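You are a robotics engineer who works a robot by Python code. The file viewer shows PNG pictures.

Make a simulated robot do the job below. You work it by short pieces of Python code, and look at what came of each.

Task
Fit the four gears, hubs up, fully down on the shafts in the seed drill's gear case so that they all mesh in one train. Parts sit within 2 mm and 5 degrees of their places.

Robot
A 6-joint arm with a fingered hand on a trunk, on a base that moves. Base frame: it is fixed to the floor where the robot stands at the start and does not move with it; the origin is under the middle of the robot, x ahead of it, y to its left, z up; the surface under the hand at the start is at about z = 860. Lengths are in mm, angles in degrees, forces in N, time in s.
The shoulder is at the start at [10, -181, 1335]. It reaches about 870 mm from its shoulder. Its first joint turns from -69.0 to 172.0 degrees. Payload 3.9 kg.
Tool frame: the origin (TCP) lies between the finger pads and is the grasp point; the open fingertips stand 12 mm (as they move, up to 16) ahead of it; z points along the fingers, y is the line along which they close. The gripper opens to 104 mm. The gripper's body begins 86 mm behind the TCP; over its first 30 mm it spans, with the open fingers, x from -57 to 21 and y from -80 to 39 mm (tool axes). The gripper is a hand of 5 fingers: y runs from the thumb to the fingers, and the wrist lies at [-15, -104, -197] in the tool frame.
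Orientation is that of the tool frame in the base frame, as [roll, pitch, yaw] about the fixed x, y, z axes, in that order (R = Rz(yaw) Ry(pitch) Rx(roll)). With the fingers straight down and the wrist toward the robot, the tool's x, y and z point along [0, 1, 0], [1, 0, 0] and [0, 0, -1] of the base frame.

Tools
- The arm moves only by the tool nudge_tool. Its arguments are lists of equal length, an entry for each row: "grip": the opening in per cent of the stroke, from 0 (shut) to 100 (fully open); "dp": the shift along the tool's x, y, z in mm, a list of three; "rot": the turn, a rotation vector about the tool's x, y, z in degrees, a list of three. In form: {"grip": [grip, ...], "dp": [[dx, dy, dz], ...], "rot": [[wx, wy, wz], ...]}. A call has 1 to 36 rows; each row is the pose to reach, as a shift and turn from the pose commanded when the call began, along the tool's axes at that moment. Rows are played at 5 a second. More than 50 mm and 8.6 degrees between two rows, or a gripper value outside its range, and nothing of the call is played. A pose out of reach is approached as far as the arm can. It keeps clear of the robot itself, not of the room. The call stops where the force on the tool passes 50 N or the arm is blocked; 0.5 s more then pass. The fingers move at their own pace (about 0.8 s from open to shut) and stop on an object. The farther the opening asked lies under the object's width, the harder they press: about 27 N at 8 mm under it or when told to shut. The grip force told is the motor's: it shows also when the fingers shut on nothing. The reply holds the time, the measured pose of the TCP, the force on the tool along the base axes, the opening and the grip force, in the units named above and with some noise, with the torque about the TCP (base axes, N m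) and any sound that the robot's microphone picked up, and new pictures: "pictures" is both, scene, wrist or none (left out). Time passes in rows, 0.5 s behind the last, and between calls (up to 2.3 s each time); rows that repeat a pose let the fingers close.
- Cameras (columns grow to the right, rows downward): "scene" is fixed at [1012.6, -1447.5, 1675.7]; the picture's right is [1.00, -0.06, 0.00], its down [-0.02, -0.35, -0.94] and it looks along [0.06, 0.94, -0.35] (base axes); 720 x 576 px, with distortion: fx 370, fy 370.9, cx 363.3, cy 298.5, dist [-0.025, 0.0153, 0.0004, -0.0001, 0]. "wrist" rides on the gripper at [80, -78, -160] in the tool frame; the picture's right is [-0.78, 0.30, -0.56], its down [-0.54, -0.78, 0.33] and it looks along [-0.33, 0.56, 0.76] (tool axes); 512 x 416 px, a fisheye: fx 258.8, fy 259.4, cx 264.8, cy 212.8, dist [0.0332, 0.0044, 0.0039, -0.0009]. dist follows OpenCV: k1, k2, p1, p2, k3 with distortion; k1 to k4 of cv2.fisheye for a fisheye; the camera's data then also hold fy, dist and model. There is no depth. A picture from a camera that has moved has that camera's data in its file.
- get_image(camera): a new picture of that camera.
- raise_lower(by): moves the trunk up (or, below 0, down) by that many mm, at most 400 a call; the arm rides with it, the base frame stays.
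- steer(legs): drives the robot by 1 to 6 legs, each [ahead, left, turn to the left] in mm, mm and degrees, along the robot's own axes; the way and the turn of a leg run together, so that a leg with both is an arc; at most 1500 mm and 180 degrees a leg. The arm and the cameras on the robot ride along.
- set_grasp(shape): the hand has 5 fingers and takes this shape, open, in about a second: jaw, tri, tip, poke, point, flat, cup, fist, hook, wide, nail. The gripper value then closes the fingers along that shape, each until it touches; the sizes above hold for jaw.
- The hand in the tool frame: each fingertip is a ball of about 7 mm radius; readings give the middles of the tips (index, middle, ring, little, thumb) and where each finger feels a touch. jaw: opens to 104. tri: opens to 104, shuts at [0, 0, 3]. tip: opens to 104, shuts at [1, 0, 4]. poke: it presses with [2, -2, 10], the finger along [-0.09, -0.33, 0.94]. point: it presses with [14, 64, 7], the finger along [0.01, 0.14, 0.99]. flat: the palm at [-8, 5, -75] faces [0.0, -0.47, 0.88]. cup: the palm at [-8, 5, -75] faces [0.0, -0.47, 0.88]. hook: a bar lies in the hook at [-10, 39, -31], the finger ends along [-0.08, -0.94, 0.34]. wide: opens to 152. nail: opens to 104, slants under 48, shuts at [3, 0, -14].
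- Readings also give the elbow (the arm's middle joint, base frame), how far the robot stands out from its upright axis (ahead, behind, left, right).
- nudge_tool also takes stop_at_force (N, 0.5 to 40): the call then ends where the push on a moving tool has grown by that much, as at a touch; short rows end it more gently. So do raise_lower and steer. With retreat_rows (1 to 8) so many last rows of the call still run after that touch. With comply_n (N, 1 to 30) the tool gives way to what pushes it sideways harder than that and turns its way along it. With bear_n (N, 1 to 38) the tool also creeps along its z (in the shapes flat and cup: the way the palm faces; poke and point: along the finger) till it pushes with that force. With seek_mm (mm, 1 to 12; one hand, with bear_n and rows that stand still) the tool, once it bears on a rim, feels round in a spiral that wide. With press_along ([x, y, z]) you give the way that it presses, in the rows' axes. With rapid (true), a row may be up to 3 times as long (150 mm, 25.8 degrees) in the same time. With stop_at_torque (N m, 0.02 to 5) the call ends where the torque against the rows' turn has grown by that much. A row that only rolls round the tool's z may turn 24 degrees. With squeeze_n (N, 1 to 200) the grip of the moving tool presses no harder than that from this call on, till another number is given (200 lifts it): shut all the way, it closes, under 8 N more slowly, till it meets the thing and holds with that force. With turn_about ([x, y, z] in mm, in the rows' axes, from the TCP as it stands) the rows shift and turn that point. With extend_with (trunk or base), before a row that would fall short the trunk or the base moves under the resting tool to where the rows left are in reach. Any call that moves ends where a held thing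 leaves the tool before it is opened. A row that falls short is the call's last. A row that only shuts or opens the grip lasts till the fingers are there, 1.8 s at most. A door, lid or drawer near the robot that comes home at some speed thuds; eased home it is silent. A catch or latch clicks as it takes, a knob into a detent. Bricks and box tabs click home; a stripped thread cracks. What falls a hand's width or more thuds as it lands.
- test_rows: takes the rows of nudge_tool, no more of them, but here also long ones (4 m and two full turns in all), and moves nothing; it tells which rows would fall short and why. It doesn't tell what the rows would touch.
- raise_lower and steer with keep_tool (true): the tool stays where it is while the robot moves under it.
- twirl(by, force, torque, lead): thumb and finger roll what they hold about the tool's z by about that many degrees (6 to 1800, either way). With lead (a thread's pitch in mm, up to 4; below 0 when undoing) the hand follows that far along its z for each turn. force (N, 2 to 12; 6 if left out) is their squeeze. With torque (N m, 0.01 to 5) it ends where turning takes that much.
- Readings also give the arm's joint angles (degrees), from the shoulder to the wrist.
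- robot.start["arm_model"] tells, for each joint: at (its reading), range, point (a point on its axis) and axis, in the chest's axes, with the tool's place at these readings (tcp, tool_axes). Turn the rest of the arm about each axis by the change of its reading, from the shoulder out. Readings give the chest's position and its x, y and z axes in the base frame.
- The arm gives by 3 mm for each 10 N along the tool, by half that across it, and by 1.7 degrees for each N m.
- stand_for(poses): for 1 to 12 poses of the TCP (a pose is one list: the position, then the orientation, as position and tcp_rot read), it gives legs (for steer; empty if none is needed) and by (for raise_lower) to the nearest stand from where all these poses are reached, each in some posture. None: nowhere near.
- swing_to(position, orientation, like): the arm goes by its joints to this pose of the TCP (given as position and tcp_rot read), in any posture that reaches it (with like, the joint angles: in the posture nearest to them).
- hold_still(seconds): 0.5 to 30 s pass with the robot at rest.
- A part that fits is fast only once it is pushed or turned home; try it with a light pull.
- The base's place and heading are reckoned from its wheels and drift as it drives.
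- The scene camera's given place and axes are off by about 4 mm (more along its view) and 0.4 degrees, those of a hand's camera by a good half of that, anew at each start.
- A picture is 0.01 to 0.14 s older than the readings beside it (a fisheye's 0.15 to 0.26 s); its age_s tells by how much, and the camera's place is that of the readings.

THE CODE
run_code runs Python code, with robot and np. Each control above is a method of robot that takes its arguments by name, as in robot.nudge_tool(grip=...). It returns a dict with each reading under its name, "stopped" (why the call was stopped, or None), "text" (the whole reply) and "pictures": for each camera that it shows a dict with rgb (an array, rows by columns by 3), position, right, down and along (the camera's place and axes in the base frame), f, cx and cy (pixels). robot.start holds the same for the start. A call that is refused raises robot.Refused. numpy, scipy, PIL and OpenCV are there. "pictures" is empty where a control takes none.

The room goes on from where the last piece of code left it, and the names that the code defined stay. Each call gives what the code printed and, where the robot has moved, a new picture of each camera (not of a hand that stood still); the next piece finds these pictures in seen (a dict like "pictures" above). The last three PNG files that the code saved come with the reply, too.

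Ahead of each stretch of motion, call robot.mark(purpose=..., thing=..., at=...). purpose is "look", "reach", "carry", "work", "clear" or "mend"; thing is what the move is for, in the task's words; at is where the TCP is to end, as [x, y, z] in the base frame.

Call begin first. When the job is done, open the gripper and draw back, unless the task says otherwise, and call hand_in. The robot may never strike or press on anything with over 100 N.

Request:
begin()

```text
The code runs in /workdir/runs/start0.
t: 0.0
position: [436.9, -411.7, 1066.0]
tcp_rot: [-180.0, -0.1, 90.1]
wrist_force: [-0.1, 0.0, 0.6]
wrist_torque: [-0.01, 0.04, -0.01]
opening: 103.3
grasp_force: 0.1
shape: jaw
fingertips: [[6.6, 58.4, 2.8], [-11.1, 58.5, 4.5], [-26.9, 58.9, -0.8], [-42.8, 56.8, -18.8], [-0.4, -58.2, 1.3]]
joint angles: [-9.8, 78.1, 0.0, 121.8, 52.9, -56.9, 38.0]
elbow: [27.9, -503.3, 1263.8]
trunk travel left (down, up): [-437.0, 20.0]
robot x, y, heading: [-3.2, -0.7, 0.1]
stands out: [513.0, 284.0, 284.0, 584.0]
chest position: [-30.0, -5.5, 1333.7]
chest axes: [[1.0, 0.0, -0.0017], [0.0, 1.0, 0.0039], [0.0017, -0.0039, 1.0]]
at 0 s; pictures: scene, wrist
```

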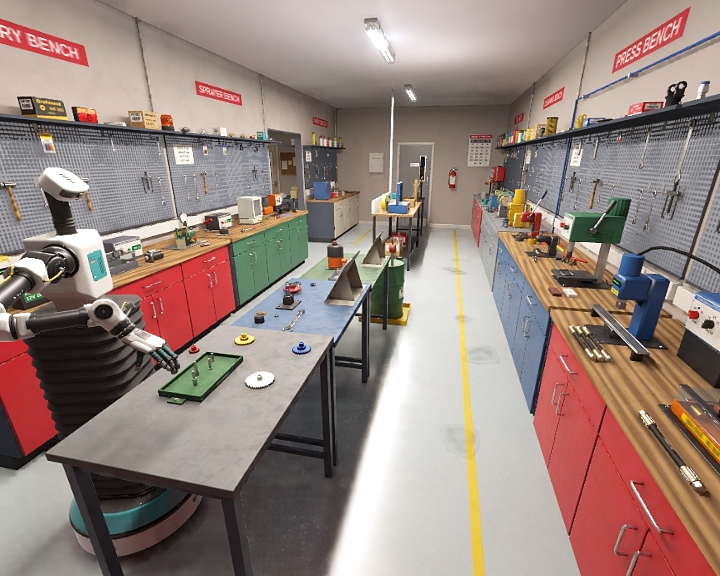

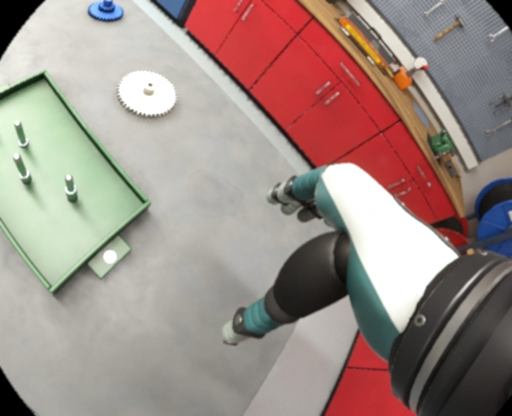

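```python
import numpy as np, cv2
from PIL import Image
print(robot.start.keys())
for k,v in robot.start.items():
    if k not in('pictures','text'): print(k,v)
for c,p in robot.start['pictures'].items():
    print(c,{k:v for k,v in p.items() if k!='rgb'})
s=robot.start['pictures']['scene']['rgb']
Image.fromarray(s[315:425,140:330]).resize((190*7,110*7),Image.LANCZOS).save('a.png')
w=robot.start['pictures']['wrist']['rgb']
Image.fromarray(w[0:320,0:256]).resize((256*4,320*4),Image.LANCZOS).save('b.png')
```

```text
dict_keys(['stopped', 'text', 't', 'position', 'tcp_rot', 'wrist_force', 'wrist_torque', 'opening', 'grasp_force', 'shape', 'fingertips', 'joint angles', 'elbow', 'trunk travel left (down, up)', 'robot x, y, heading', 'stands out', 'chest position', 'chest axes', 'pictures', 'arm_model'])
stopped None
t 0.0
position [436.9, -411.7, 1066.0]
tcp_rot [-180.0, -0.1, 90.1]
wrist_force [-0.1, 0.0, 0.6]
wrist_torque [-0.01, 0.04, -0.01]
opening 103.3
grasp_force 0.1
shape jaw
fingertips [[6.6, 58.4, 2.8], [-11.1, 58.5, 4.5], [-26.9, 58.9, -0.8], [-42.8, 56.8, -18.8], [-0.4, -58.2, 1.3]]
joint angles [-9.8, 78.1, 0.0, 121.8, 52.9, -56.9, 38.0]
elbow [27.9, -503.3, 1263.8]
trunk travel left (down, up) [-437.0, 20.0]
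robot x, y, heading [-3.2, -0.7, 0.1]
stands out [513.0, 284.0, 284.0, 584.0]
chest position [-30.0, -5.5, 1333.7]
chest axes [[1.0, 0.0, -0.0017], [0.0, 1.0, 0.0039], [0.0017, -0.0039, 1.0]]
arm_model {'at': [-9.8, 78.1, 0.0, 121.82, 52.88, -56.95, 37.95], 'range': [[-66.0, 170.0], [-23.0, 147.0], [0.0, 0.0], [2.0, 144.0], [-164.0, 164.0], [-115.0, 115.0], [-172.0, 172.0]], 'point': [[39.9, -106.4, 1.5], [39.9, -176.1, 1.8], [36.4, -273.3, -18.0], [57.7, -500.2, -69.3], [155.3, -475.0, -80.9], [362.0, -417.2, -65.8], [395.2, -417.5, -109.7]], 'axis': [[0.0, -1.0, 0.0039], [-0.9854, 0.0007, 0.1702], [0.0, 0.0, 0.0], [0.1665, -0.2024, 0.965], [0.8558, 0.5158, -0.0395], [0.491, -0.7859, 0.3758], [0.6032, -0.0045, -0.7976]], 'slides': [False, False, False, False, False, False, False], 'tcp': [466.8, -403.4, -262.9], 'tool_axes': [[-0.0007, 1.0, -0.0061], [1.0, 0.0007, 0.0018], [0.0018, -0.0061, -1.0]]}
scene {'position': array([ 1012.6, -1447.5,  1675.7]), 'right': array([ 0.9979, -0.0647,  0.    ]), 'down': array([-0.0226, -0.3483, -0.9371]), 'along': array([ 0.0607,  0.9352, -0.349 ]), 'f': 370.0, 'cx': 363.3, 'cy': 298.5, 'fy': 370.9, 'dist': array([-0.025 ,  0.0153,  0.0004, -0.0001,  0.    ]), 'model': 'radial', 'age_s': 0.072}
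wrist {'position': array([ 359.3, -332.3, 1225.8]), 'right': array([ 0.298 , -0.7764,  0.5554]), 'down': array([-0.7754, -0.5363, -0.3335]), 'along': array([ 0.5568, -0.3313, -0.7618]), 'f': 258.8, 'cx': 264.8, 'cy': 212.8, 'fy': 259.4, 'dist': array([ 0.0332,  0.0044,  0.0039, -0.0009]), 'model': 'fisheye', 'age_s': 0.19}
at 0 s; pictures: a.png, b.png
```

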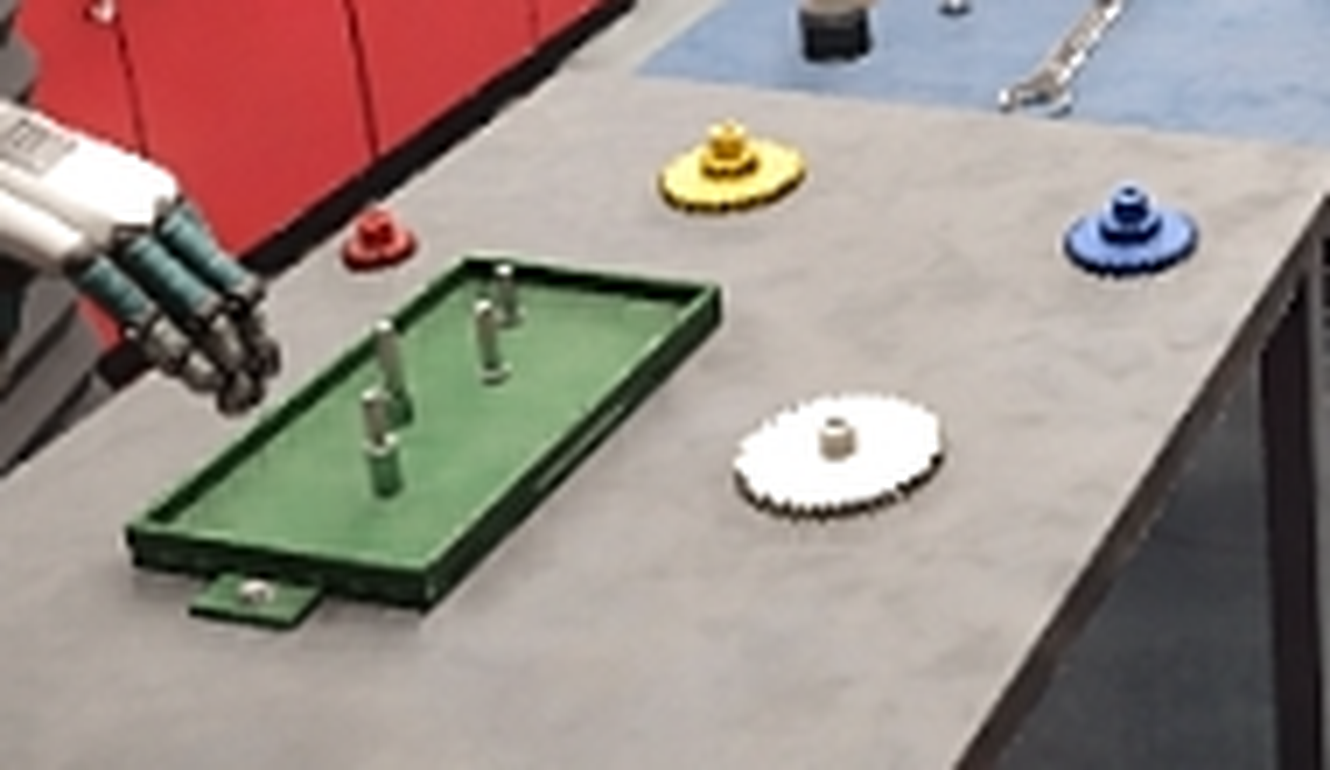

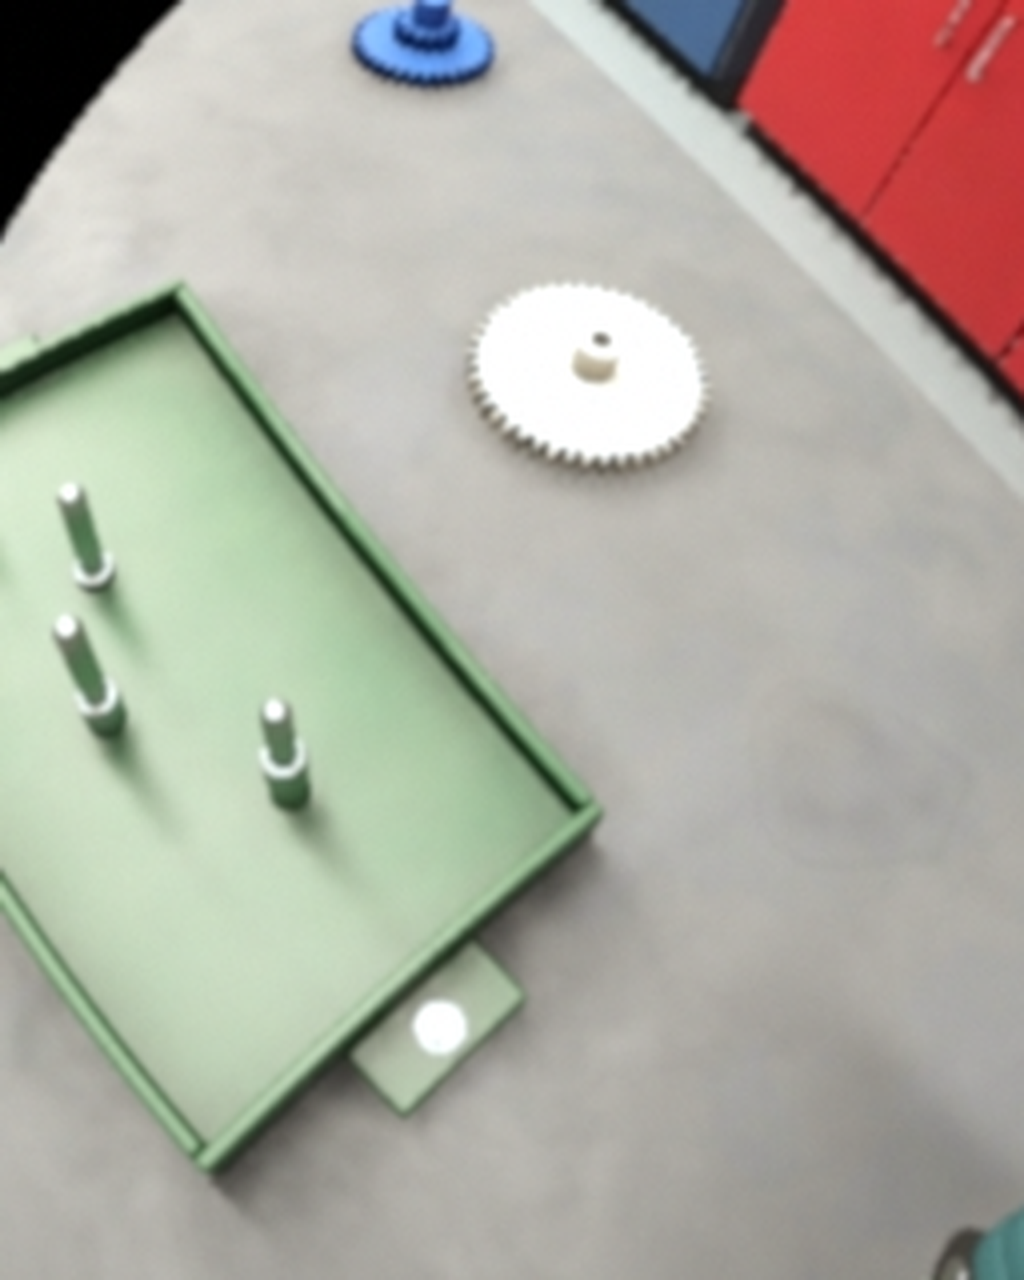

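```python
from scipy.spatial.transform import Rotation as Rot
from scipy.optimize import least_squares
def Rc(p): return np.array([p['right'],p['down'],p['along']],float)
def ortho(M):
    u,s,vt=np.linalg.svd(M); return u@vt
def K(p): return np.array([[p['f'],0,p['cx']],[0,p['fy'],p['cy']],[0,0,1.]])
def proj(p,X):
    X=np.atleast_2d(np.array(X,float)); Y=(X-p['position'])@ortho(Rc(p)).T
    if p['model']=='fisheye':
        r=np.hypot(Y[:,0],Y[:,1]); th=np.arctan2(r,Y[:,2]); k=p['dist']
        td=th*(1+k[0]*th**2+k[1]*th**4+k[2]*th**6+k[3]*th**8)
        return np.c_[p['cx']+p['f']*td*Y[:,0]/r,p['cy']+p['fy']*td*Y[:,1]/r]
    return cv2.projectPoints(Y,np.zeros(3),np.zeros(3),K(p),np.array(p['dist']))[0][:,0]
def ray(p,uv):
    uv=np.atleast_2d(np.array(uv,float))
    if p['model']=='fisheye':
        x=(uv[:,0]-p['cx'])/p['f']; y=(uv[:,1]-p['cy'])/p['fy']; td=np.hypot(x,y); th=td.copy(); k=p['dist']
        for i in range(20): th=td/(1+k[0]*th**2+k[1]*th**4+k[2]*th**6+k[3]*th**8)
        d=np.c_[np.sin(th)*x/td,np.sin(th)*y/td,np.cos(th)]
    else:
        n=cv2.undistortPoints(uv[:,None,:],K(p),np.array(p['dist']))[:,0]; d=np.c_[n,np.ones(len(n))]
        d/=np.linalg.norm(d,axis=1)[:,None]
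    return d@ortho(Rc(p))
def onz(p,uv,z):
    d=ray(p,uv); t=(z-p['position'][2])/d[:,2]; return p['position']+t[:,None]*d
def tri(obs):
    f=lambda X:np.concatenate([proj(p,X)[0]-np.array(uv) for p,uv in obs])
    r=least_squares(f,onz(obs[0][0],obs[0][1],880)[0]); return r.x.round(1),r.fun.round(1)
def avg(cam,n=8):
    ps=[robot.get_image(camera=cam) for i in range(n)]
    ps=[q['pictures'][cam] if 'pictures' in q else q for q in ps]
    p=dict(ps[-1]); p['rgb']=np.mean([q['rgb'].astype(float) for q in ps],0)
    for k in('position','right','down','along'): p[k]=np.mean([q[k] for q in ps],0)
    p['sd']=np.std([q['position'] for q in ps],0)
    return p
def crop(p,x0,y0,x1,y1,s,name,pts=None,gam=1):
    im=cv2.resize(np.clip(255*(p['rgb'][y0:y1,x0:x1].astype(np.float32)/255)**gam,0,255),None,fx=s,fy=s,interpolation=cv2.INTER_CUBIC)
    im=np.clip(im,0,255).astype(np.uint8).copy()
    if pts is not None:
        for u,v in pts:
            cv2.circle(im,(int(round((u-x0+.5)*s-.5)),int(round((v-y0+.5)*s-.5))),1,(255,0,255),-1)
    Image.fromarray(im).save(name)
def px(x,y,x0,y0,s): return ((x+.5)/s-.5+x0,(y+.5)/s-.5+y0)
S0=avg('scene',10); W0=avg('wrist',10)
print(W0['position'],W0['sd'])
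crop(S0,150,340,260,410,12,'a.png'); crop(S0,225,325,325,395,12,'b.png'); crop(W0,0,60,180,300,5,'c.png')
sp=lambda x,y:px(x,y,140,315,7); wp=lambda x,y:px(x,y,0,0,4)
for n,a,b in [('s4',(375,396),(275,710)),('s3',(385,326),(66,627)),('s2',(485,305),(70,494)),('white',(837,424),(601,339)),('bolt',(255,590),(440,1027)),('c1',(428,573),(598,812)),('c2',(130,530),(207,1165)),('c3',(718,288),(180,288))]:
    print(n,tri([(S0,sp(*a)),(W0,wp(*b))]))
for n,a in [('red',(378,247)),('yel',(732,173)),('blue',(1131,238)),('white',(840,450))]: print(n,onz(S0,sp(*a),868))
```

```text
[ 359.3 -332.3 1225.8] [5.68434189e-14 5.68434189e-14 2.27373675e-13]
s4 (array([ 455. , -221. ,  942.6]), array([-0.8,  0.8, -0. , -0.4]))
s3 (array([ 436.6, -154.8,  945.6]), array([-1. ,  1.2, -0.1, -0.5]))
s2 (array([ 474.4, -109.9,  930.2]), array([-1. ,  1.6, -0.1, -0.6]))
white (array([ 687.7, -187.2,  895. ]), array([-0.5,  0.9, -0. , -0.5]))
bolt (array([ 418. , -305.5,  885.2]), array([-0.3,  0.2, -0. , -0.1]))
c1 (array([ 506.3, -312.1,  894.4]), array([-0.8,  0.6, -0. , -0.4]))
c2 (array([ 344. , -267.8,  899.3]), array([ 0.2, -0.1, -0. ,  0.1]))
c3 (array([585. , -35.5, 893.8]), array([-0.8,  1.9, -0.1, -0.8]))
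red [[334.48003224  97.04604193 868.        ]]
yel [[541.12871946 191.31521878 868.        ]]
blue [[825.48033483  79.12211704 868.        ]]
white [[ 684.07566194 -164.47341852  868.        ]]
at 0 s; pictures: a.png, b.png, c.png
```

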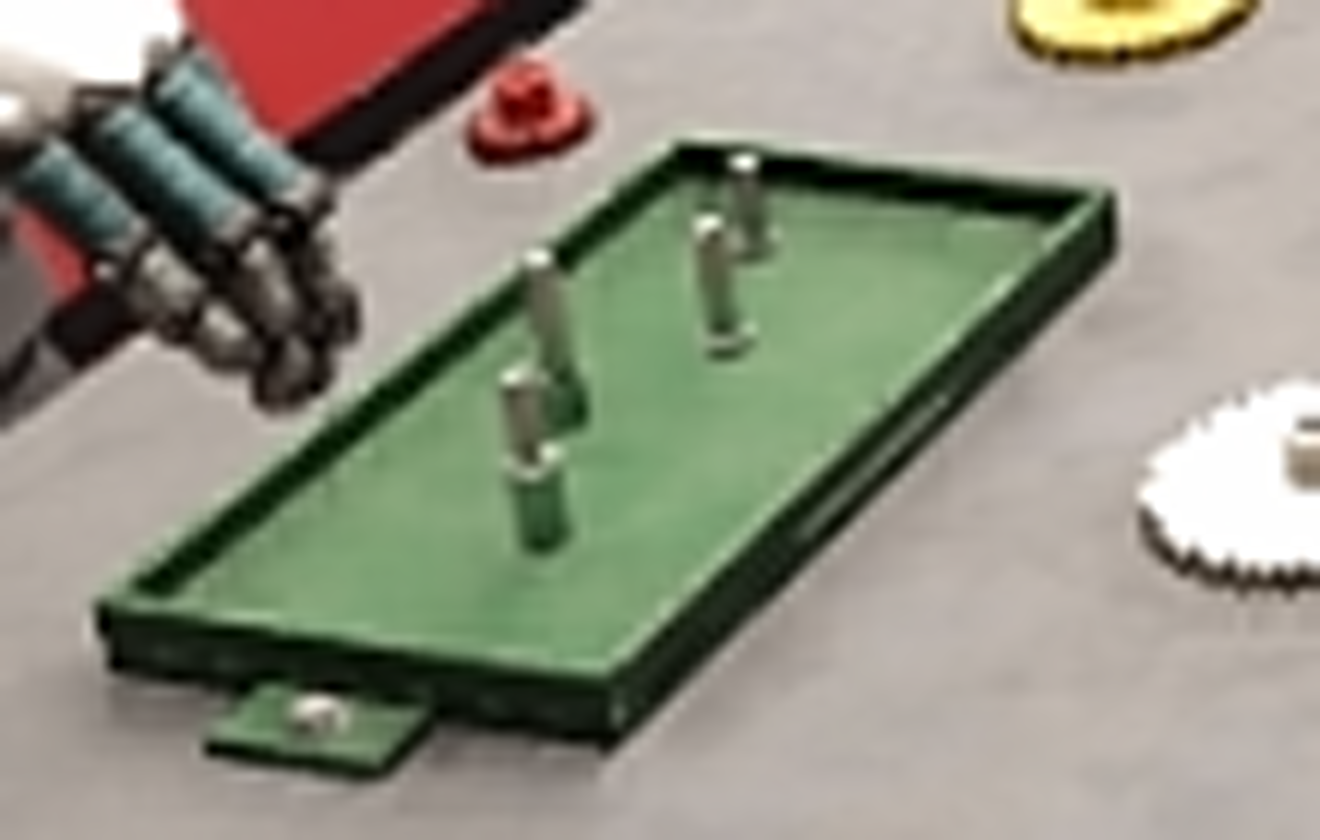

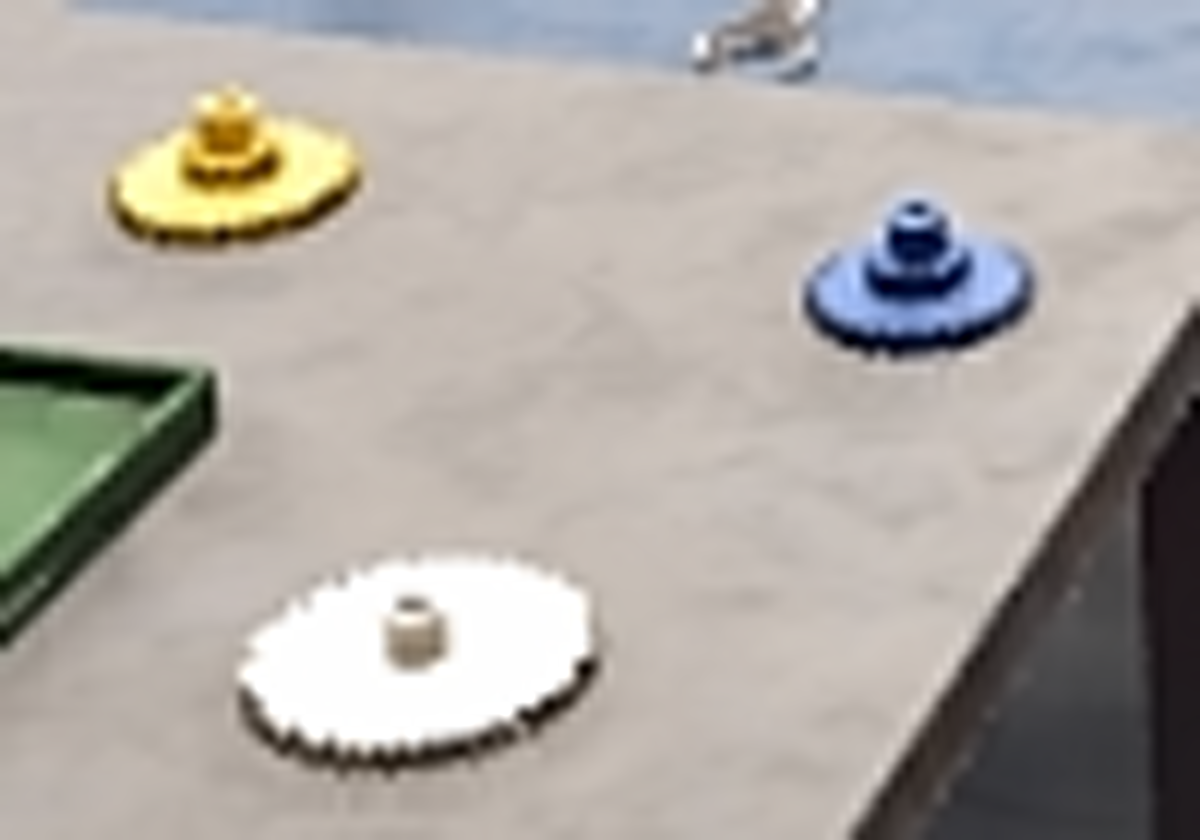

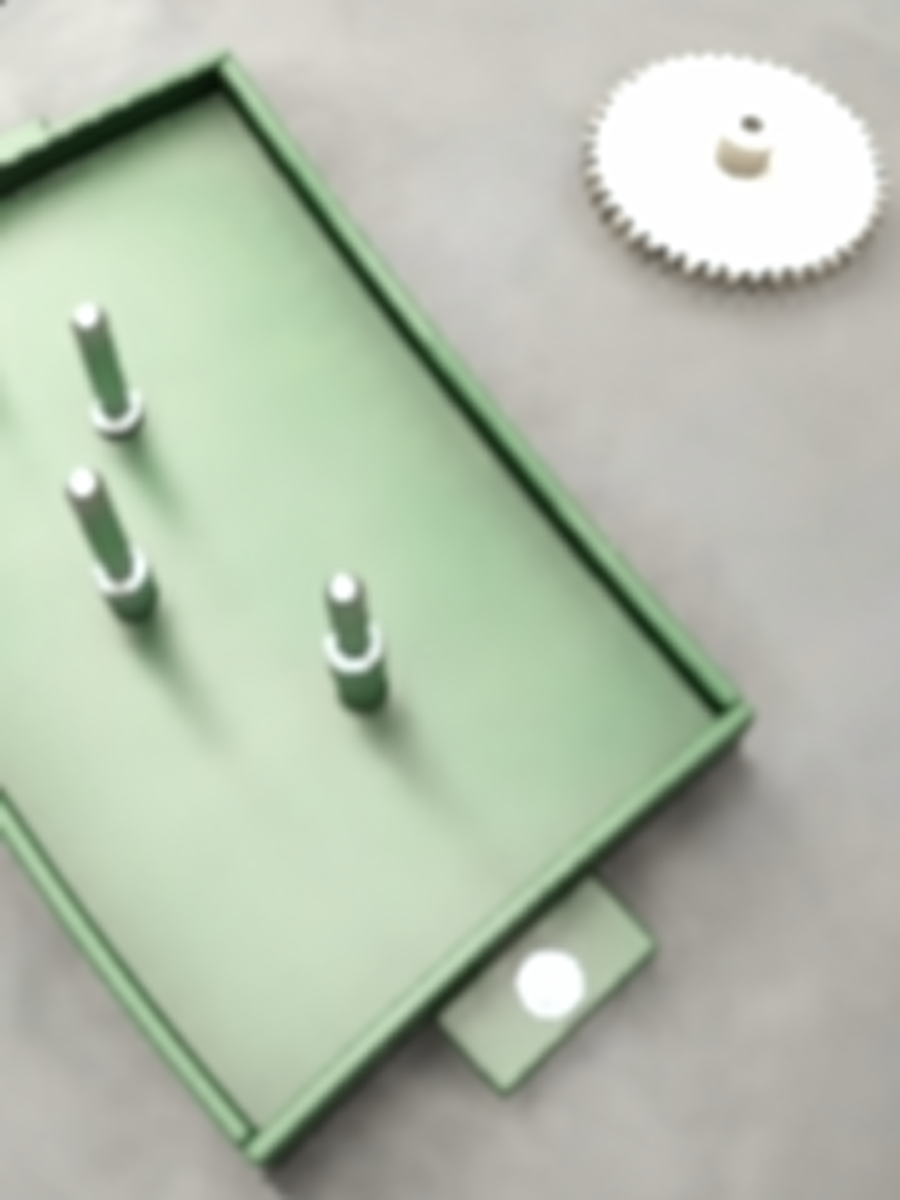

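```python
for z in (860,870):
    print(z,onz(S0,[(47,454),(222,325),(333,337),(233,492)],z).round(0).tolist())
b=lambda x,y:px(x,y,225,325,12); a=lambda x,y:px(x,y,150,340,12); c=lambda x,y:px(x,y,0,60,5)
print('blue top',tri([(S0,b(915,210)),(W0,wp(432,-3))]))
print('white top',tri([(S0,b(410,603)),(W0,c(752,124))]))
print('s4 foot',tri([(S0,a(541,537)),(W0,c(361,688))]))
print('s4 collar',tri([(S0,a(534,459)),(W0,c(353,647))]))
print('s3 foot',tri([(S0,a(561,416)),(W0,c(133,598))]))
print('s2 collar',tri([(S0,a(726,337)),(W0,c(117,411))]))
for n,l,r,z in [('white',b(238,690),b(598,630),880),('blue',b(805,298),b(1033,280),880),('yel',b(110,190),b(360,160),880),('red',a(468,130),a(592,115),880),('bp',b(865,265),b(970,260),890),('yp',b(182,155),b(278,150),890),('bh',b(884,235),b(950,235),900),('yh',b(196,125),b(260,120),900)]:
    P=onz(S0,[l,r],z); print(n,P.mean(0).round(0),np.linalg.norm(P[0]-P[1]).round(1))
print('s1',onz(S0,a(743,162),920),onz(S0,a(755,240),885))
print('redtop',onz(S0,a(524,72),895))
def pose(x,y,z,yaw=90): return [x,y,z,180,0,yaw]
for yaw in (90,105,120,135):
    ps=[pose(340,70,890,yaw),pose(545,160,900,yaw),pose(825,50,900,yaw),pose(688,-187,890,yaw),pose(455,-221,930,yaw),pose(437,-155,990,yaw),pose(460,-50,910,yaw)]
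    print(yaw,robot.stand_for(poses=ps))
```

```text
860 [[126.0, -524.0, 860.0], [379.0, 385.0, 860.0], [970.0, 205.0, 860.0], [717.0, -696.0, 860.0]]
870 [[137.0, -535.0, 870.0], [387.0, 363.0, 870.0], [970.0, 185.0, 870.0], [720.0, -705.0, 870.0]]
blue top (array([826.8,  53.7, 904.3]), array([-0.4,  2. , -0.1, -1. ]))
white top (array([ 686.2, -188. ,  896.7]), array([-0.5,  1. , -0. , -0.5]))
s4 foot (array([ 453.7, -221.5,  888.2]), array([-0.3,  0.3, -0. , -0.2]))
s4 collar (array([ 453.7, -221.7,  914.4]), array([-0.9,  0.8, -0. , -0.4]))
s3 foot (array([ 436.2, -155.3,  890.3]), array([-0.6,  0.6, -0. , -0.3]))
s2 collar (array([ 474.1, -110.3,  889.2]), array([-0.8,  1.1, -0.1, -0.5]))
white [ 690. -188.  880.] 113.5
blue [828.  56. 880.] 85.0
yel [548. 169. 880.] 95.6
red [345.  75. 880.] 43.5
bp [828.  58. 890.] 39.2
yp [547. 169. 890.] 37.2
bh [828.  61. 900.] 24.9
yh [546. 175. 900.] 24.6
s1 [[463.88988903 -35.6216867  920.        ]] [[460.86971026 -28.49649269 885.        ]]
redtop [[340.63526404  87.24029478 895.        ]]
90 {'stopped': None, 'text': 'legs: None\nby: None', 'legs': None, 'by': None, 'pictures': {}}
105 {'stopped': None, 'text': 'legs: None\nby: None', 'legs': None, 'by': None, 'pictures': {}}
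120 {'stopped': None, 'text': 'legs: None\nby: None', 'legs': None, 'by': None, 'pictures': {}}
135 {'stopped': None, 'text': 'legs: None\nby: None', 'legs': None, 'by': None, 'pictures': {}}
at 0 s; pictures: scene, wrist
```

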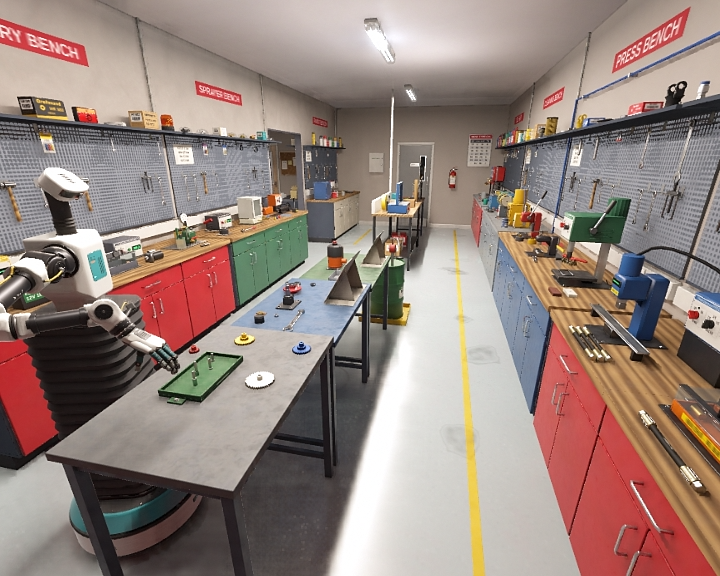

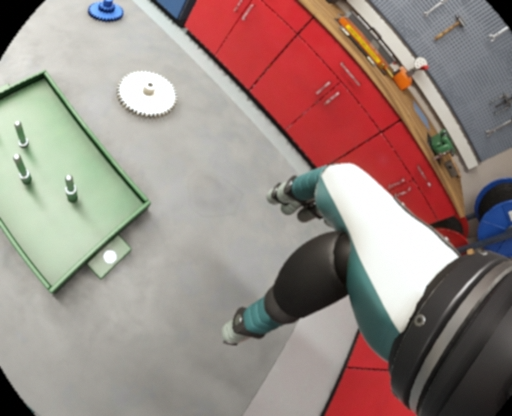

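```python
def Rof(rpy): return Rot.from_euler('xyz',rpy,degrees=True).as_matrix()
def Rdown(yaw): return Rof([180,0,yaw])
cur={'p':np.array(robot.start['position'],float),'R':Rof(robot.start['tcp_rot'])}
def rel(p,R):
    return (cur['R'].T@(np.array(p,float)-cur['p'])).tolist(), np.degrees(Rot.from_matrix(cur['R'].T@R).as_rotvec()).tolist()
def test(p,R):
    d,r=rel(p,R); return robot.test_rows(grip=[50],dp=[d],rot=[r])['text']
P={'red':(342,75,890),'yel':(547,170,900),'blue':(827,55,900),'white':(687,-188,890),'s4':(454,-221,930),'s1':(462,-35,910),'s3':(436,-155,930)}
for n,p in P.items():
    for yaw in (75,90,110,130,150):
        print(n,yaw,test(p,Rdown(yaw)).replace('\n',' | '))
for n in ('yel','blue','white'):
    for yaw in (90,110,130):
        print(n,yaw,robot.stand_for(poses=[pose(*P[n],yaw)])['text'].replace('\n',' '))
```

```text
0, 59.0, 919.0], [783.0, 18.0, 898.0]]
blue 150 would fall short: row 1 (row 1: the arm is stretched; short by 213.0 mm and 20.0 degrees; no clear posture reaches the last pose from here; it does with the base 200.0 mm ahead and 0.0 to the left and the trunk moved by -150.0; with extend_with the robot looks for a place from which the rows are in reach) | fingertips at the last pose, as now bent (base frame): [[852.0, 109.0, 897.0], [867.0, 101.0, 896.0], [882.0, 93.0, 900.0], [894.0, 84.0, 919.0], [799.0, 5.0, 898.0]]
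white 75 every row is in reach | fingertips at the last pose, as now bent (base frame): [[746.0, -196.0, 888.0], [742.0, -213.0, 887.0], [738.0, -229.0, 891.0], [732.0, -243.0, 910.0], [631.0, -172.0, 889.0]]
white 90 every row is in reach | fingertips at the last pose, as now bent (base frame): [[746.0, -181.0, 888.0], [747.0, -198.0, 887.0], [747.0, -215.0, 891.0], [745.0, -230.0, 910.0], [629.0, -187.0, 889.0]]
white 110 every row is in reach | fingertips at the last pose, as now bent (base frame): [[741.0, -162.0, 888.0], [747.0, -177.0, 887.0], [753.0, -193.0, 891.0], [756.0, -208.0, 910.0], [633.0, -207.0, 889.0]]
white 130 would fall short: row 1 (row 1: the arm is stretched; short by 21.0 mm and 2.0 degrees; the last pose is in reach with the trunk moved by -150.0 mm; with extend_with the robot looks for a place from which the rows are in reach) | fingertips at the last pose, as now bent (base frame): [[729.0, -145.0, 888.0], [740.0, -158.0, 887.0], [751.0, -171.0, 891.0], [759.0, -183.0, 910.0], [643.0, -225.0, 889.0]]
white 150 would fall short: row 1 (row 1: the arm is stretched; short by 51.0 mm and 7.0 degrees; the last pose is in reach with the trunk moved by -250.0 mm; with extend_with the robot looks for a place from which the rows are in reach) | fingertips at the last pose, as now bent (base frame): [[712.0, -134.0, 888.0], [727.0, -141.0, 887.0], [742.0, -150.0, 891.0], [754.0, -159.0, 910.0], [659.0, -238.0, 889.0]]
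s4 75 would fall short: row 1 (row 1: the arm would meet the robot's body; short by 19.0 mm and 1.0 degrees; no clear posture reaches the last pose from here; it does with the base 71.0 mm ahead and 71.0 to the left; it does with the tool turned by [4.0, 14.0, 0.0] degrees about the base axes; with extend_with the robot looks for a place from which the rows are in reach) | fingertips at the last pose, as now bent (base frame): [[513.0, -229.0, 928.0], [509.0, -246.0, 927.0], [505.0, -262.0, 931.0], [499.0, -276.0, 950.0], [398.0, -204.0, 929.0]]
s4 90 every row is in reach | fingertips at the last pose, as now bent (base frame): [[513.0, -214.0, 928.0], [514.0, -231.0, 927.0], [514.0, -248.0, 931.0], [512.0, -263.0, 950.0], [396.0, -220.0, 929.0]]
s4 110 every row is in reach | fingertips at the last pose, as now bent (base frame): [[507.0, -194.0, 928.0], [514.0, -210.0, 927.0], [520.0, -226.0, 931.0], [523.0, -241.0, 950.0], [400.0, -240.0, 929.0]]
s4 130 every row is in reach | fingertips at the last pose, as now bent (base frame): [[496.0, -178.0, 928.0], [507.0, -190.0, 927.0], [518.0, -203.0, 931.0], [526.0, -216.0, 950.0], [410.0, -258.0, 929.0]]
s4 150 every row is in reach | fingertips at the last pose, as now bent (base frame): [[479.0, -167.0, 928.0], [494.0, -174.0, 927.0], [509.0, -183.0, 931.0], [521.0, -192.0, 950.0], [425.0, -271.0, 929.0]]
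s1 75 would fall short: row 1 (row 1: the arm would meet the robot's body; short by 187.0 mm and 7.0 degrees; no clear posture reaches the last pose from here; it does with the base -141.0 mm ahead and 141.0 to the left; with extend_with the robot looks for a place from which the rows are in reach) | fingertips at the last pose, as now bent (base frame): [[521.0, -43.0, 908.0], [517.0, -60.0, 907.0], [513.0, -76.0, 911.0], [507.0, -90.0, 930.0], [406.0, -18.0, 908.0]]
s1 90 would fall short: row 1 (row 1: the arm would meet the robot's body; short by 172.0 mm and 0.0 degrees; no clear posture reaches the last pose from here; it does with the base 141.0 mm ahead and 141.0 to the left; it does with the tool turned by [21.0, 21.0, 0.0] degrees about the base axes; with extend_with the robot looks for a place from which the rows are in reach) | fingertips at the last pose, as now bent (base frame): [[521.0, -28.0, 907.0], [522.0, -45.0, 907.0], [522.0, -62.0, 911.0], [520.0, -77.0, 930.0], [404.0, -34.0, 908.0]]
s1 110 would fall short: row 1 (row 1: the arm would meet the robot's body; short by 145.0 mm and 7.0 degrees; no clear posture reaches the last pose from here; it does with the base 71.0 mm ahead and 71.0 to the left; it does with the tool turned by [14.0, 5.0, 0.0] degrees about the base axes; with extend_with the robot looks for a place from which the rows are in reach) | fingertips at the last pose, as now bent (base frame): [[516.0, -8.0, 907.0], [522.0, -24.0, 906.0], [528.0, -40.0, 911.0], [532.0, -55.0, 930.0], [408.0, -54.0, 909.0]]
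s1 130 would fall short: row 1 (row 1: the arm would meet the robot's body; short by 114.0 mm and 11.0 degrees; another posture of the arm reaches the last pose; with extend_with the robot looks for a place from which the rows are in reach) | fingertips at the last pose, as now bent (base frame): [[504.0, 8.0, 907.0], [516.0, -4.0, 906.0], [526.0, -17.0, 910.0], [535.0, -30.0, 929.0], [418.0, -72.0, 909.0]]
s1 150 would fall short: row 1 (row 1: the arm would meet the robot's body; short by 82.0 mm and 12.0 degrees; another posture of the arm reaches the last pose; with extend_with the robot looks for a place from which the rows are in reach) | fingertips at the last pose, as now bent (base frame): [[487.0, 19.0, 907.0], [502.0, 12.0, 906.0], [517.0, 3.0, 910.0], [529.0, -6.0, 929.0], [434.0, -85.0, 909.0]]
s3 75 would fall short: row 1 (row 1: the arm would meet the robot's body; short by 88.0 mm and 5.0 degrees; no clear posture reaches the last pose from here; it does with the base 0.0 mm ahead and 100.0 to the left; it does with the tool turned by [26.0, 15.0, 0.0] degrees about the base axes; with extend_with the robot looks for a place from which the rows are in reach) | fingertips at the last pose, as now bent (base frame): [[495.0, -163.0, 928.0], [491.0, -180.0, 927.0], [487.0, -196.0, 931.0], [481.0, -210.0, 950.0], [380.0, -138.0, 929.0]]
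s3 90 would fall short: row 1 (row 1: the arm would meet the robot's body; short by 67.0 mm and 0.0 degrees; the last pose is in reach with the trunk moved by -150.0 mm; with extend_with the robot looks for a place from which the rows are in reach) | fingertips at the last pose, as now bent (base frame): [[495.0, -148.0, 928.0], [496.0, -165.0, 927.0], [496.0, -182.0, 931.0], [494.0, -197.0, 950.0], [378.0, -154.0, 929.0]]
s3 110 would fall short: row 1 (row 1: the arm would meet the robot's body; short by 29.0 mm and 2.0 degrees; another posture of the arm reaches the last pose; with extend_with the robot looks for a place from which the rows are in reach) | fingertips at the last pose, as now bent (base frame): [[490.0, -128.0, 928.0], [496.0, -144.0, 927.0], [502.0, -160.0, 931.0], [505.0, -175.0, 950.0], [382.0, -174.0, 929.0]]
s3 130 every row is in reach | fingertips at the last pose, as now bent (base frame): [[478.0, -112.0, 928.0], [489.0, -124.0, 927.0], [500.0, -137.0, 931.0], [508.0, -150.0, 950.0], [392.0, -192.0, 929.0]]
s3 150 every row is in reach | fingertips at the last pose, as now bent (base frame): [[461.0, -100.0, 928.0], [476.0, -108.0, 927.0], [491.0, -117.0, 931.0], [503.0, -126.0, 950.0], [407.0, -205.0, 929.0]]
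yel 90 legs: [[0.0, 0.0, 30.0]] by: 0.0
yel 110 legs: [[0.0, 300.0, 0.0]] by: 0.0
yel 130 legs: [[75.0, 225.0, 0.0]] by: 0.0
blue 90 legs: [[75.0, 0.0, 0.0], [0.0, 0.0, 30.0]] by: -300.0
blue 110 legs: [[75.0, 0.0, 0.0], [0.0, 0.0, 30.0]] by: -300.0
blue 130 legs: [[75.0, 75.0, 0.0], [0.0, 0.0, 30.0]] by: -300.0
white 90 legs: [] by: -300.0
white 110 legs: [[75.0, 0.0, 0.0]] by: -200.0
white 130 legs: [[75.0, 0.0, 0.0]] by: -200.0
at 0 s; pictures: scene, wrist
```

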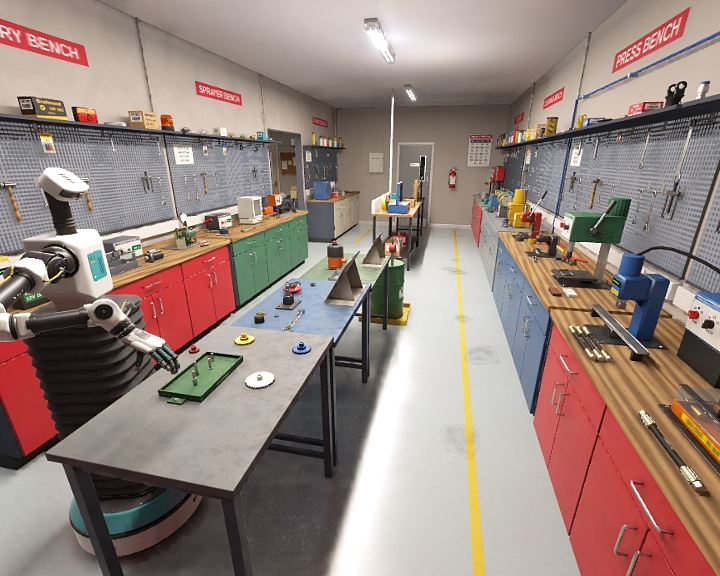

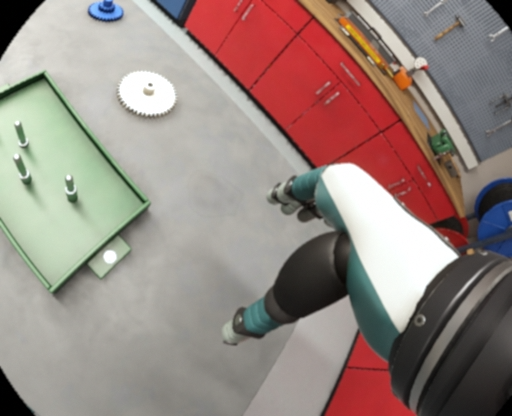

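```python
am=robot.start['arm_model']
AX=np.array(am['axis'],float); PT=np.array(am['point'],float); Q0=np.array(am['at']); RG=np.array(am['range'])
TA=ortho(np.array(am['tool_axes']).T)
JI=[0,1,3,4,5,6]
def fk(q,pts=False):
    R=np.eye(3); t=np.zeros(3); out=[]
    for i in range(7):
        out.append(R@PT[i]+t)
        if i==2: continue
        Ri=Rot.from_rotvec(AX[i]/np.linalg.norm(AX[i])*np.radians(q[i]-Q0[i])).as_matrix()
        t=t+R@(PT[i]-Ri@PT[i]); R=R@Ri
    if pts: return np.array(out)
    return R@np.array(am['tcp'])+t,R@TA
CH=np.array(robot.start['chest position']); CA=np.array(robot.start['chest axes']).T
def ik(p,R,q0=Q0,ch=None,ca=None):
    ch=CH if ch is None else ch; ca=CA if ca is None else ca
    pc=ca.T@(np.array(p)-ch); Rc_=ca.T@R
    def f(x):
        q=np.zeros(7); q[JI]=x; a,b=fk(q)
        return np.r_[a-pc,300*Rot.from_matrix(Rc_.T@b).as_rotvec()]
    r=least_squares(f,np.clip(np.array(q0)[JI],RG[JI,0]+.01,RG[JI,1]-.01),bounds=(RG[JI,0],RG[JI,1]),max_nfev=40)
    q=np.zeros(7); q[JI]=r.x; return q,np.linalg.norm(r.fun)
import time
t0=time.time()
for n in ('s4','s3','s1','red','yel','white'):
    for yaw in (75,90,110,130,150):
        q,e=ik(P[n],Rdown(yaw)); tx=test(P[n],Rdown(yaw))
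        print(n,yaw,q.round(0),round(e),(CH+fk(q,True)[3]).round(0),'OK' if 'every row' in tx else tx[31:85])
print(time.time()-t0)
```

```text
s4 75 [  6.  -8.   0. 111. -16. -80.  11.] 0 [  72. -138. 1012.]  the arm would meet the robot's body; short by 19.0 mm
s4 90 [  5.  -2.   0. 113.  -2. -82.  -1.] 0 [  71. -173. 1009.] OK
s4 110 [  6.   7.   0. 114.  18. -84. -15.] 0 [  75. -223. 1012.] OK
s4 130 [  9.  14.   0. 111.  36. -87. -29.] 0 [  90. -264. 1024.] OK
s4 150 [ 14.  18.   0. 105.  49. -94. -46.] 0 [ 116. -283. 1037.] OK
s3 75 [  3. -23.   0. 112. -29. -76.   6.] 3 [  55.  -53. 1032.]  the arm would meet the robot's body; short by 88.0 mm
s3 90 [  3. -18.   0. 115. -15. -80.  -8.] 0 [  56.  -78. 1023.]  the arm would meet the robot's body; short by 67.0 mm
s3 110 [  5. -10.   0. 117.   4. -86. -21.] 0 [  65. -128. 1012.]  the arm would meet the robot's body; short by 29.0 mm
s3 130 [  7.  -1.   0. 115.  22. -92. -33.] 0 [  82. -176. 1011.] OK
s3 150 [ 12.   4.   0. 111.  36. -99. -47.] 0 [ 106. -208. 1019.] OK
s1 75 [ 11. -23.   0.  94. -24. -72.  12.] 80 [  99.  -53. 1042.]  the arm would meet the robot's body; short by 187.0 m
s1 90 [ 10. -23.   0.  98. -15. -73.  -4.] 62 [  91.  -53. 1040.]  the arm would meet the robot's body; short by 172.0 m
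s1 110 [ 10. -23.   0. 101.  -6. -77. -24.] 34 [  90.  -53. 1040.]  the arm would meet the robot's body; short by 145.0 m
s1 130 [ 11. -23.   0. 102.   2. -85. -41.] 7 [  99.  -53. 1042.]  the arm would meet the robot's body; short by 114.0 m
s1 150 [ 16. -19.   0.  99.  13. -94. -55.] 0 [ 124.  -76. 1042.]  the arm would meet the robot's body; short by 82.0 mm
red 75 [ -6. -23.   0. 106.  -7. -69.   3.] 194 [   8.  -53. 1029.]  joint 2 at its end (1 is at the shoulder); short by 3
red 90 [ -8. -23.   0. 109.   2. -70. -13.] 173 [-1.000e+00 -5.300e+01  1.029e+03]  joint 2 at its end (1 is at the shoulder); short by 2
red 110 [ -7. -23.   0. 111.  11. -75. -32.] 143 [   2.  -53. 1029.]  joint 2 at its end (1 is at the shoulder); short by 2
red 130 [ -4. -23.   0. 110.  16. -83. -47.] 116 [  17.  -53. 1029.]  joint 2 at its end (1 is at the shoulder); short by 2
red 150 [  0. -23.   0. 107.  20. -93. -60.] 93 [  41.  -53. 1030.]  joint 2 at its end (1 is at the shoulder); short by 2
yel 75 [ 58. -23.   0.   2. -30. -33.  51.] 168 [ 283.  -53. 1198.]  the arm would meet the robot's body; short by 392.0 m
yel 90 [ 61. -23.   0.   2. -11. -33.  22.] 152 [ 291.  -53. 1213.]  the arm would meet the robot's body; short by 381.0 m
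yel 110 [ 63. -23.   0.   2.   9. -34. -11.] 124 [ 295.  -53. 1224.]  the arm would meet the robot's body; short by 365.0 m
yel 130 [ 65. -23.   0.   2.  23. -39. -38.] 92 [ 298.  -53. 1233.]  the arm would meet the robot's body; short by 346.0 m
yel 150 [ 66. -23.   0.   2.  31. -47. -59.] 62 [ 301.  -53. 1241.]  the arm would meet the robot's body; short by 325.0 m
white 75 [ 50.  -6.   0.  31. -21. -47.  28.] 0 [ 281. -147. 1146.] OK
white 90 [ 50.  -4.   0.  35.  -5. -48.   4.] 0 [ 281. -160. 1145.] OK
white 110 [ 55.  -0.   0.  28.  15. -49. -26.] 0 [ 299. -180. 1171.] OK
white 130 [ 63.   3.   0.  16.  31. -52. -55.] 15 [ 317. -197. 1211.]  the arm is stretched; short by 21.0 mm and 2.0 degree
white 150 [ 63.   4.   0.  17.  37. -63. -75.] 40 [ 318. -206. 1214.]  the arm is stretched; short by 51.0 mm and 7.0 degree
17.093271493911743
at 0 s; pictures: scene, wrist
```

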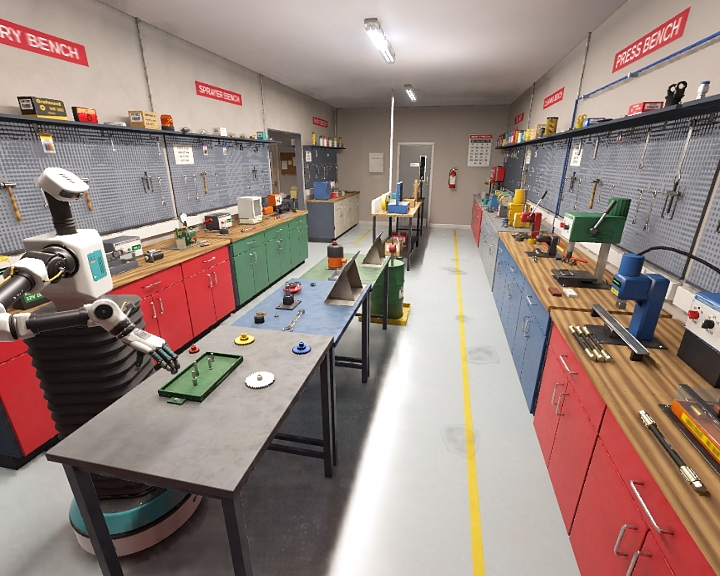

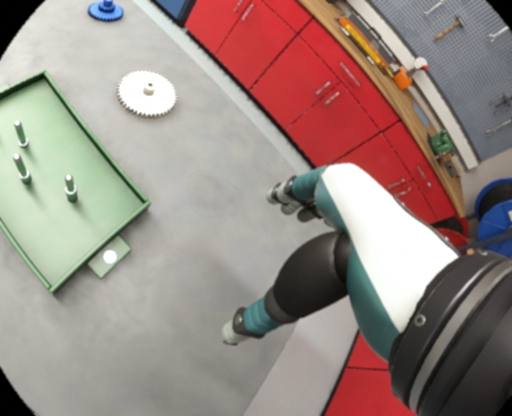

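```python
AXN=AX/np.maximum(np.linalg.norm(AX,axis=1),1e-9)[:,None]
def rod(a,t):
    Kx=np.array([[0,-a[2],a[1]],[a[2],0,-a[0]],[-a[1],a[0],0]]); return np.eye(3)+np.sin(t)*Kx+(1-np.cos(t))*Kx@Kx
TCP0=np.array(am['tcp'])
def fkj(q):
    R=np.eye(3); t=np.zeros(3); ps=[]; axs=[]
    for i in JI:
        ps.append(R@PT[i]+t); axs.append(R@AXN[i])
        Ri=rod(AXN[i],np.radians(q[i]-Q0[i])); t=t+R@(PT[i]-Ri@PT[i]); R=R@Ri
    p=R@TCP0+t; ps=np.array(ps); axs=np.array(axs)
    return p,R@TA,np.r_[np.cross(axs,p-ps).T,300*axs.T]
def ikf(pc,Rt,q0):
    q=np.array(q0,float)
    for it in range(25):
        p,R,J=fkj(q); e=np.r_[pc-p,300*cv2.Rodrigues(Rt@R.T)[0][:,0]]
        if np.linalg.norm(e)<.5: break
        d=np.degrees(np.linalg.solve(J.T@J+100*np.eye(6),J.T@e)); d*=min(1,25/np.abs(d).max())
        q[JI]=np.clip(q[JI]+d,RG[JI,0],RG[JI,1])
    return q,np.linalg.norm(e)
def Rz(d): return rod(np.array([0,0,1.]),np.radians(d))
def solve(st,p,yaw,q0=[10,25,0,100,20,-70,0]):
    x,y,h,dz=st
    pc=Rz(-h)@(np.array(p,float)-[x,y,0])-np.array([-27,-5,1334+dz]); return ikf(pc,Rdown(yaw-h),q0)
def marg(q,e):
    if e>2: return -e
    return min(q[1]+3,q[3]-15,144-q[3],115-abs(q[5]),q[0]+66)
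nv=np.array([.963,-.269]); tv=np.array([.269,.963])
PP={'red':(342,75,890),'redup':(342,75,980),'yel':(547,170,900),'blue':(827,55,900),'white':(687,-188,890),'s4':(454,-221,930),'s1':(462,-35,910)}
res=[]
for tt in (150,225,300,375):
  for h in (0,15,30,45):
    for dz in (0,-100):
        xy=tv*tt; st=(xy[0],xy[1],h,dz); row=[]
        for n,p in PP.items():
            row.append(max((marg(*solve(st,p,yw)),yw) for yw in (50,70,90,110,130)))
        res.append((min(r[0] for r in row),tt,h,dz,[(round(m),y) for m,y in row]))
for r in sorted(res,key=lambda r:-r[0])[:14]: print(round(r[0]),r[1:])
```

```text
-31 (375, 0, 0, [(9, 110), (-31, 50), (10, 130), (-27, 70), (20, 50), (52, 130), (34, 130)])
-41 (150, 15, 0, [(-13, 130), (-41, 130), (-11, 130), (-33, 90), (37, 130), (20, 50), (18, 130)])
-44 (300, 0, 0, [(7, 130), (-44, 70), (-5, 130), (-37, 90), (26, 90), (53, 130), (28, 130)])
-52 (225, 0, 0, [(-5, 130), (-31, 130), (-18, 130), (-52, 90), (22, 90), (43, 130), (26, 130)])
-89 (225, 0, -100, [(-39, 130), (-89, 130), (-16, 130), (-33, 90), (27, 110), (18, 50), (15, 130)])
-89 (375, 0, -100, [(-43, 50), (-89, 50), (12, 130), (7, 70), (36, 70), (-16, 130), (11, 50)])
-92 (225, 15, 0, [(3, 130), (-75, 90), (0, 130), (-9, 90), (45, 110), (-92, 90), (20, 130)])
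-94 (300, 0, -100, [(-53, 70), (-94, 130), (-7, 130), (-9, 90), (33, 90), (-34, 130), (17, 130)])
-104 (300, 15, 0, [(5, 110), (-39, 50), (16, 130), (14, 90), (48, 90), (-104, 130), (17, 50)])
-108 (375, 15, 0, [(8, 50), (-64, 70), (24, 130), (23, 90), (43, 50), (-108, 70), (-62, 50)])
-115 (150, 15, -100, [(-50, 130), (-89, 130), (-14, 130), (-2, 90), (43, 110), (-115, 50), (6, 130)])
-136 (150, 30, 0, [(2, 130), (-93, 110), (8, 130), (17, 90), (57, 110), (-136, 130), (16, 50)])
-165 (150, 0, 0, [(-74, 130), (-165, 90), (-75, 130), (-82, 110), (17, 110), (36, 130), (8, 130)])
-168 (225, 30, 0, [(4, 130), (-62, 130), (24, 130), (31, 110), (54, 50), (-168, 110), (12, 50)])
at 0 s; pictures: none, as the robot has not moved
```

```python
def best(st,p,yaws=(50,70,90,110,130,150),zs=(0,)):
    out=[]
    for yw in yaws:
        m=[]
        for dz_ in zs:
            pp=np.array(p)+[0,0,dz_]
            q,e=solve(st,pp,yw)
            if e>2:
                q2,e2=solve(st,pp,yw,[-10,70,0,120,50,-60,30])
                if e2<e:q,e=q2,e2
            m.append(marg(q,e))
        out.append((min(m),yw))
    return max(out)
PP={'red':((342,75,890),(0,45)),'yel':((547,170,900),(0,50)),'blue':((827,55,900),(0,)),'white':((687,-188,890),(0,)),'s4':((454,-221,930),(0,50)),'s1':((462,-35,910),(0,50))}
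res=[];t0=time.time()
for tt in (200,270,340,410):
  for h in (-5,3,10,18):
    for nn in (0,):
        xy=tv*tt+nv*nn; st=(xy[0],xy[1],h,0)
        row=[best(st,p,zs=zs) for n,(p,zs) in PP.items()]
        res.append((min(r[0] for r in row),tt,h,nn,[(round(m),y) for m,y in row]))
for r in res: print(round(r[0]),r[1:])
print(time.time()-t0)
```

```text
-82 (200, -5, 0, [(-14, 150), (-28, 150), (-82, 90), (14, 90), (38, 130), (14, 150)])
-50 (200, 3, 0, [(0, 150), (-14, 150), (-50, 90), (26, 110), (43, 150), (23, 150)])
-51 (200, 10, 0, [(-2, 150), (-5, 150), (-30, 90), (35, 110), (-51, 150), (19, 150)])
-110 (200, 18, 0, [(-32, 150), (6, 150), (-8, 90), (48, 110), (-110, 150), (11, 50)])
-56 (270, -5, 0, [(5, 150), (-13, 150), (-56, 90), (18, 90), (47, 130), (24, 130)])
-32 (270, 3, 0, [(1, 150), (-2, 150), (-32, 90), (30, 90), (49, 150), (25, 150)])
-61 (270, 10, 0, [(1, 150), (8, 150), (-13, 90), (40, 90), (-61, 150), (14, 50)])
-98 (270, 18, 0, [(-12, 70), (21, 150), (17, 90), (53, 90), (-98, 150), (8, 50)])
-44 (340, -5, 0, [(6, 150), (0, 150), (-44, 70), (14, 70), (49, 110), (34, 150)])
-21 (340, 3, 0, [(2, 110), (12, 150), (-21, 70), (32, 70), (40, 150), (31, 150)])
-27 (340, 10, 0, [(-5, 50), (24, 150), (-2, 90), (42, 70), (-27, 150), (-4, 50)])
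-88 (340, 18, 0, [(-7, 50), (21, 150), (26, 90), (51, 70), (-73, 150), (-88, 50)])
-36 (410, -5, 0, [(4, 50), (13, 150), (-36, 70), (-12, 50), (58, 110), (38, 150)])
-17 (410, 3, 0, [(1, 50), (25, 150), (-14, 70), (18, 50), (39, 130), (-17, 150)])
-79 (410, 10, 0, [(0, 50), (25, 150), (12, 70), (31, 50), (30, 150), (-79, 150)])
-157 (410, 18, 0, [(-111, 50), (15, 70), (30, 90), (41, 50), (-157, 150), (-144, 150)])
10.546570301055908
at 0 s; pictures: none, as the robot has not moved
```

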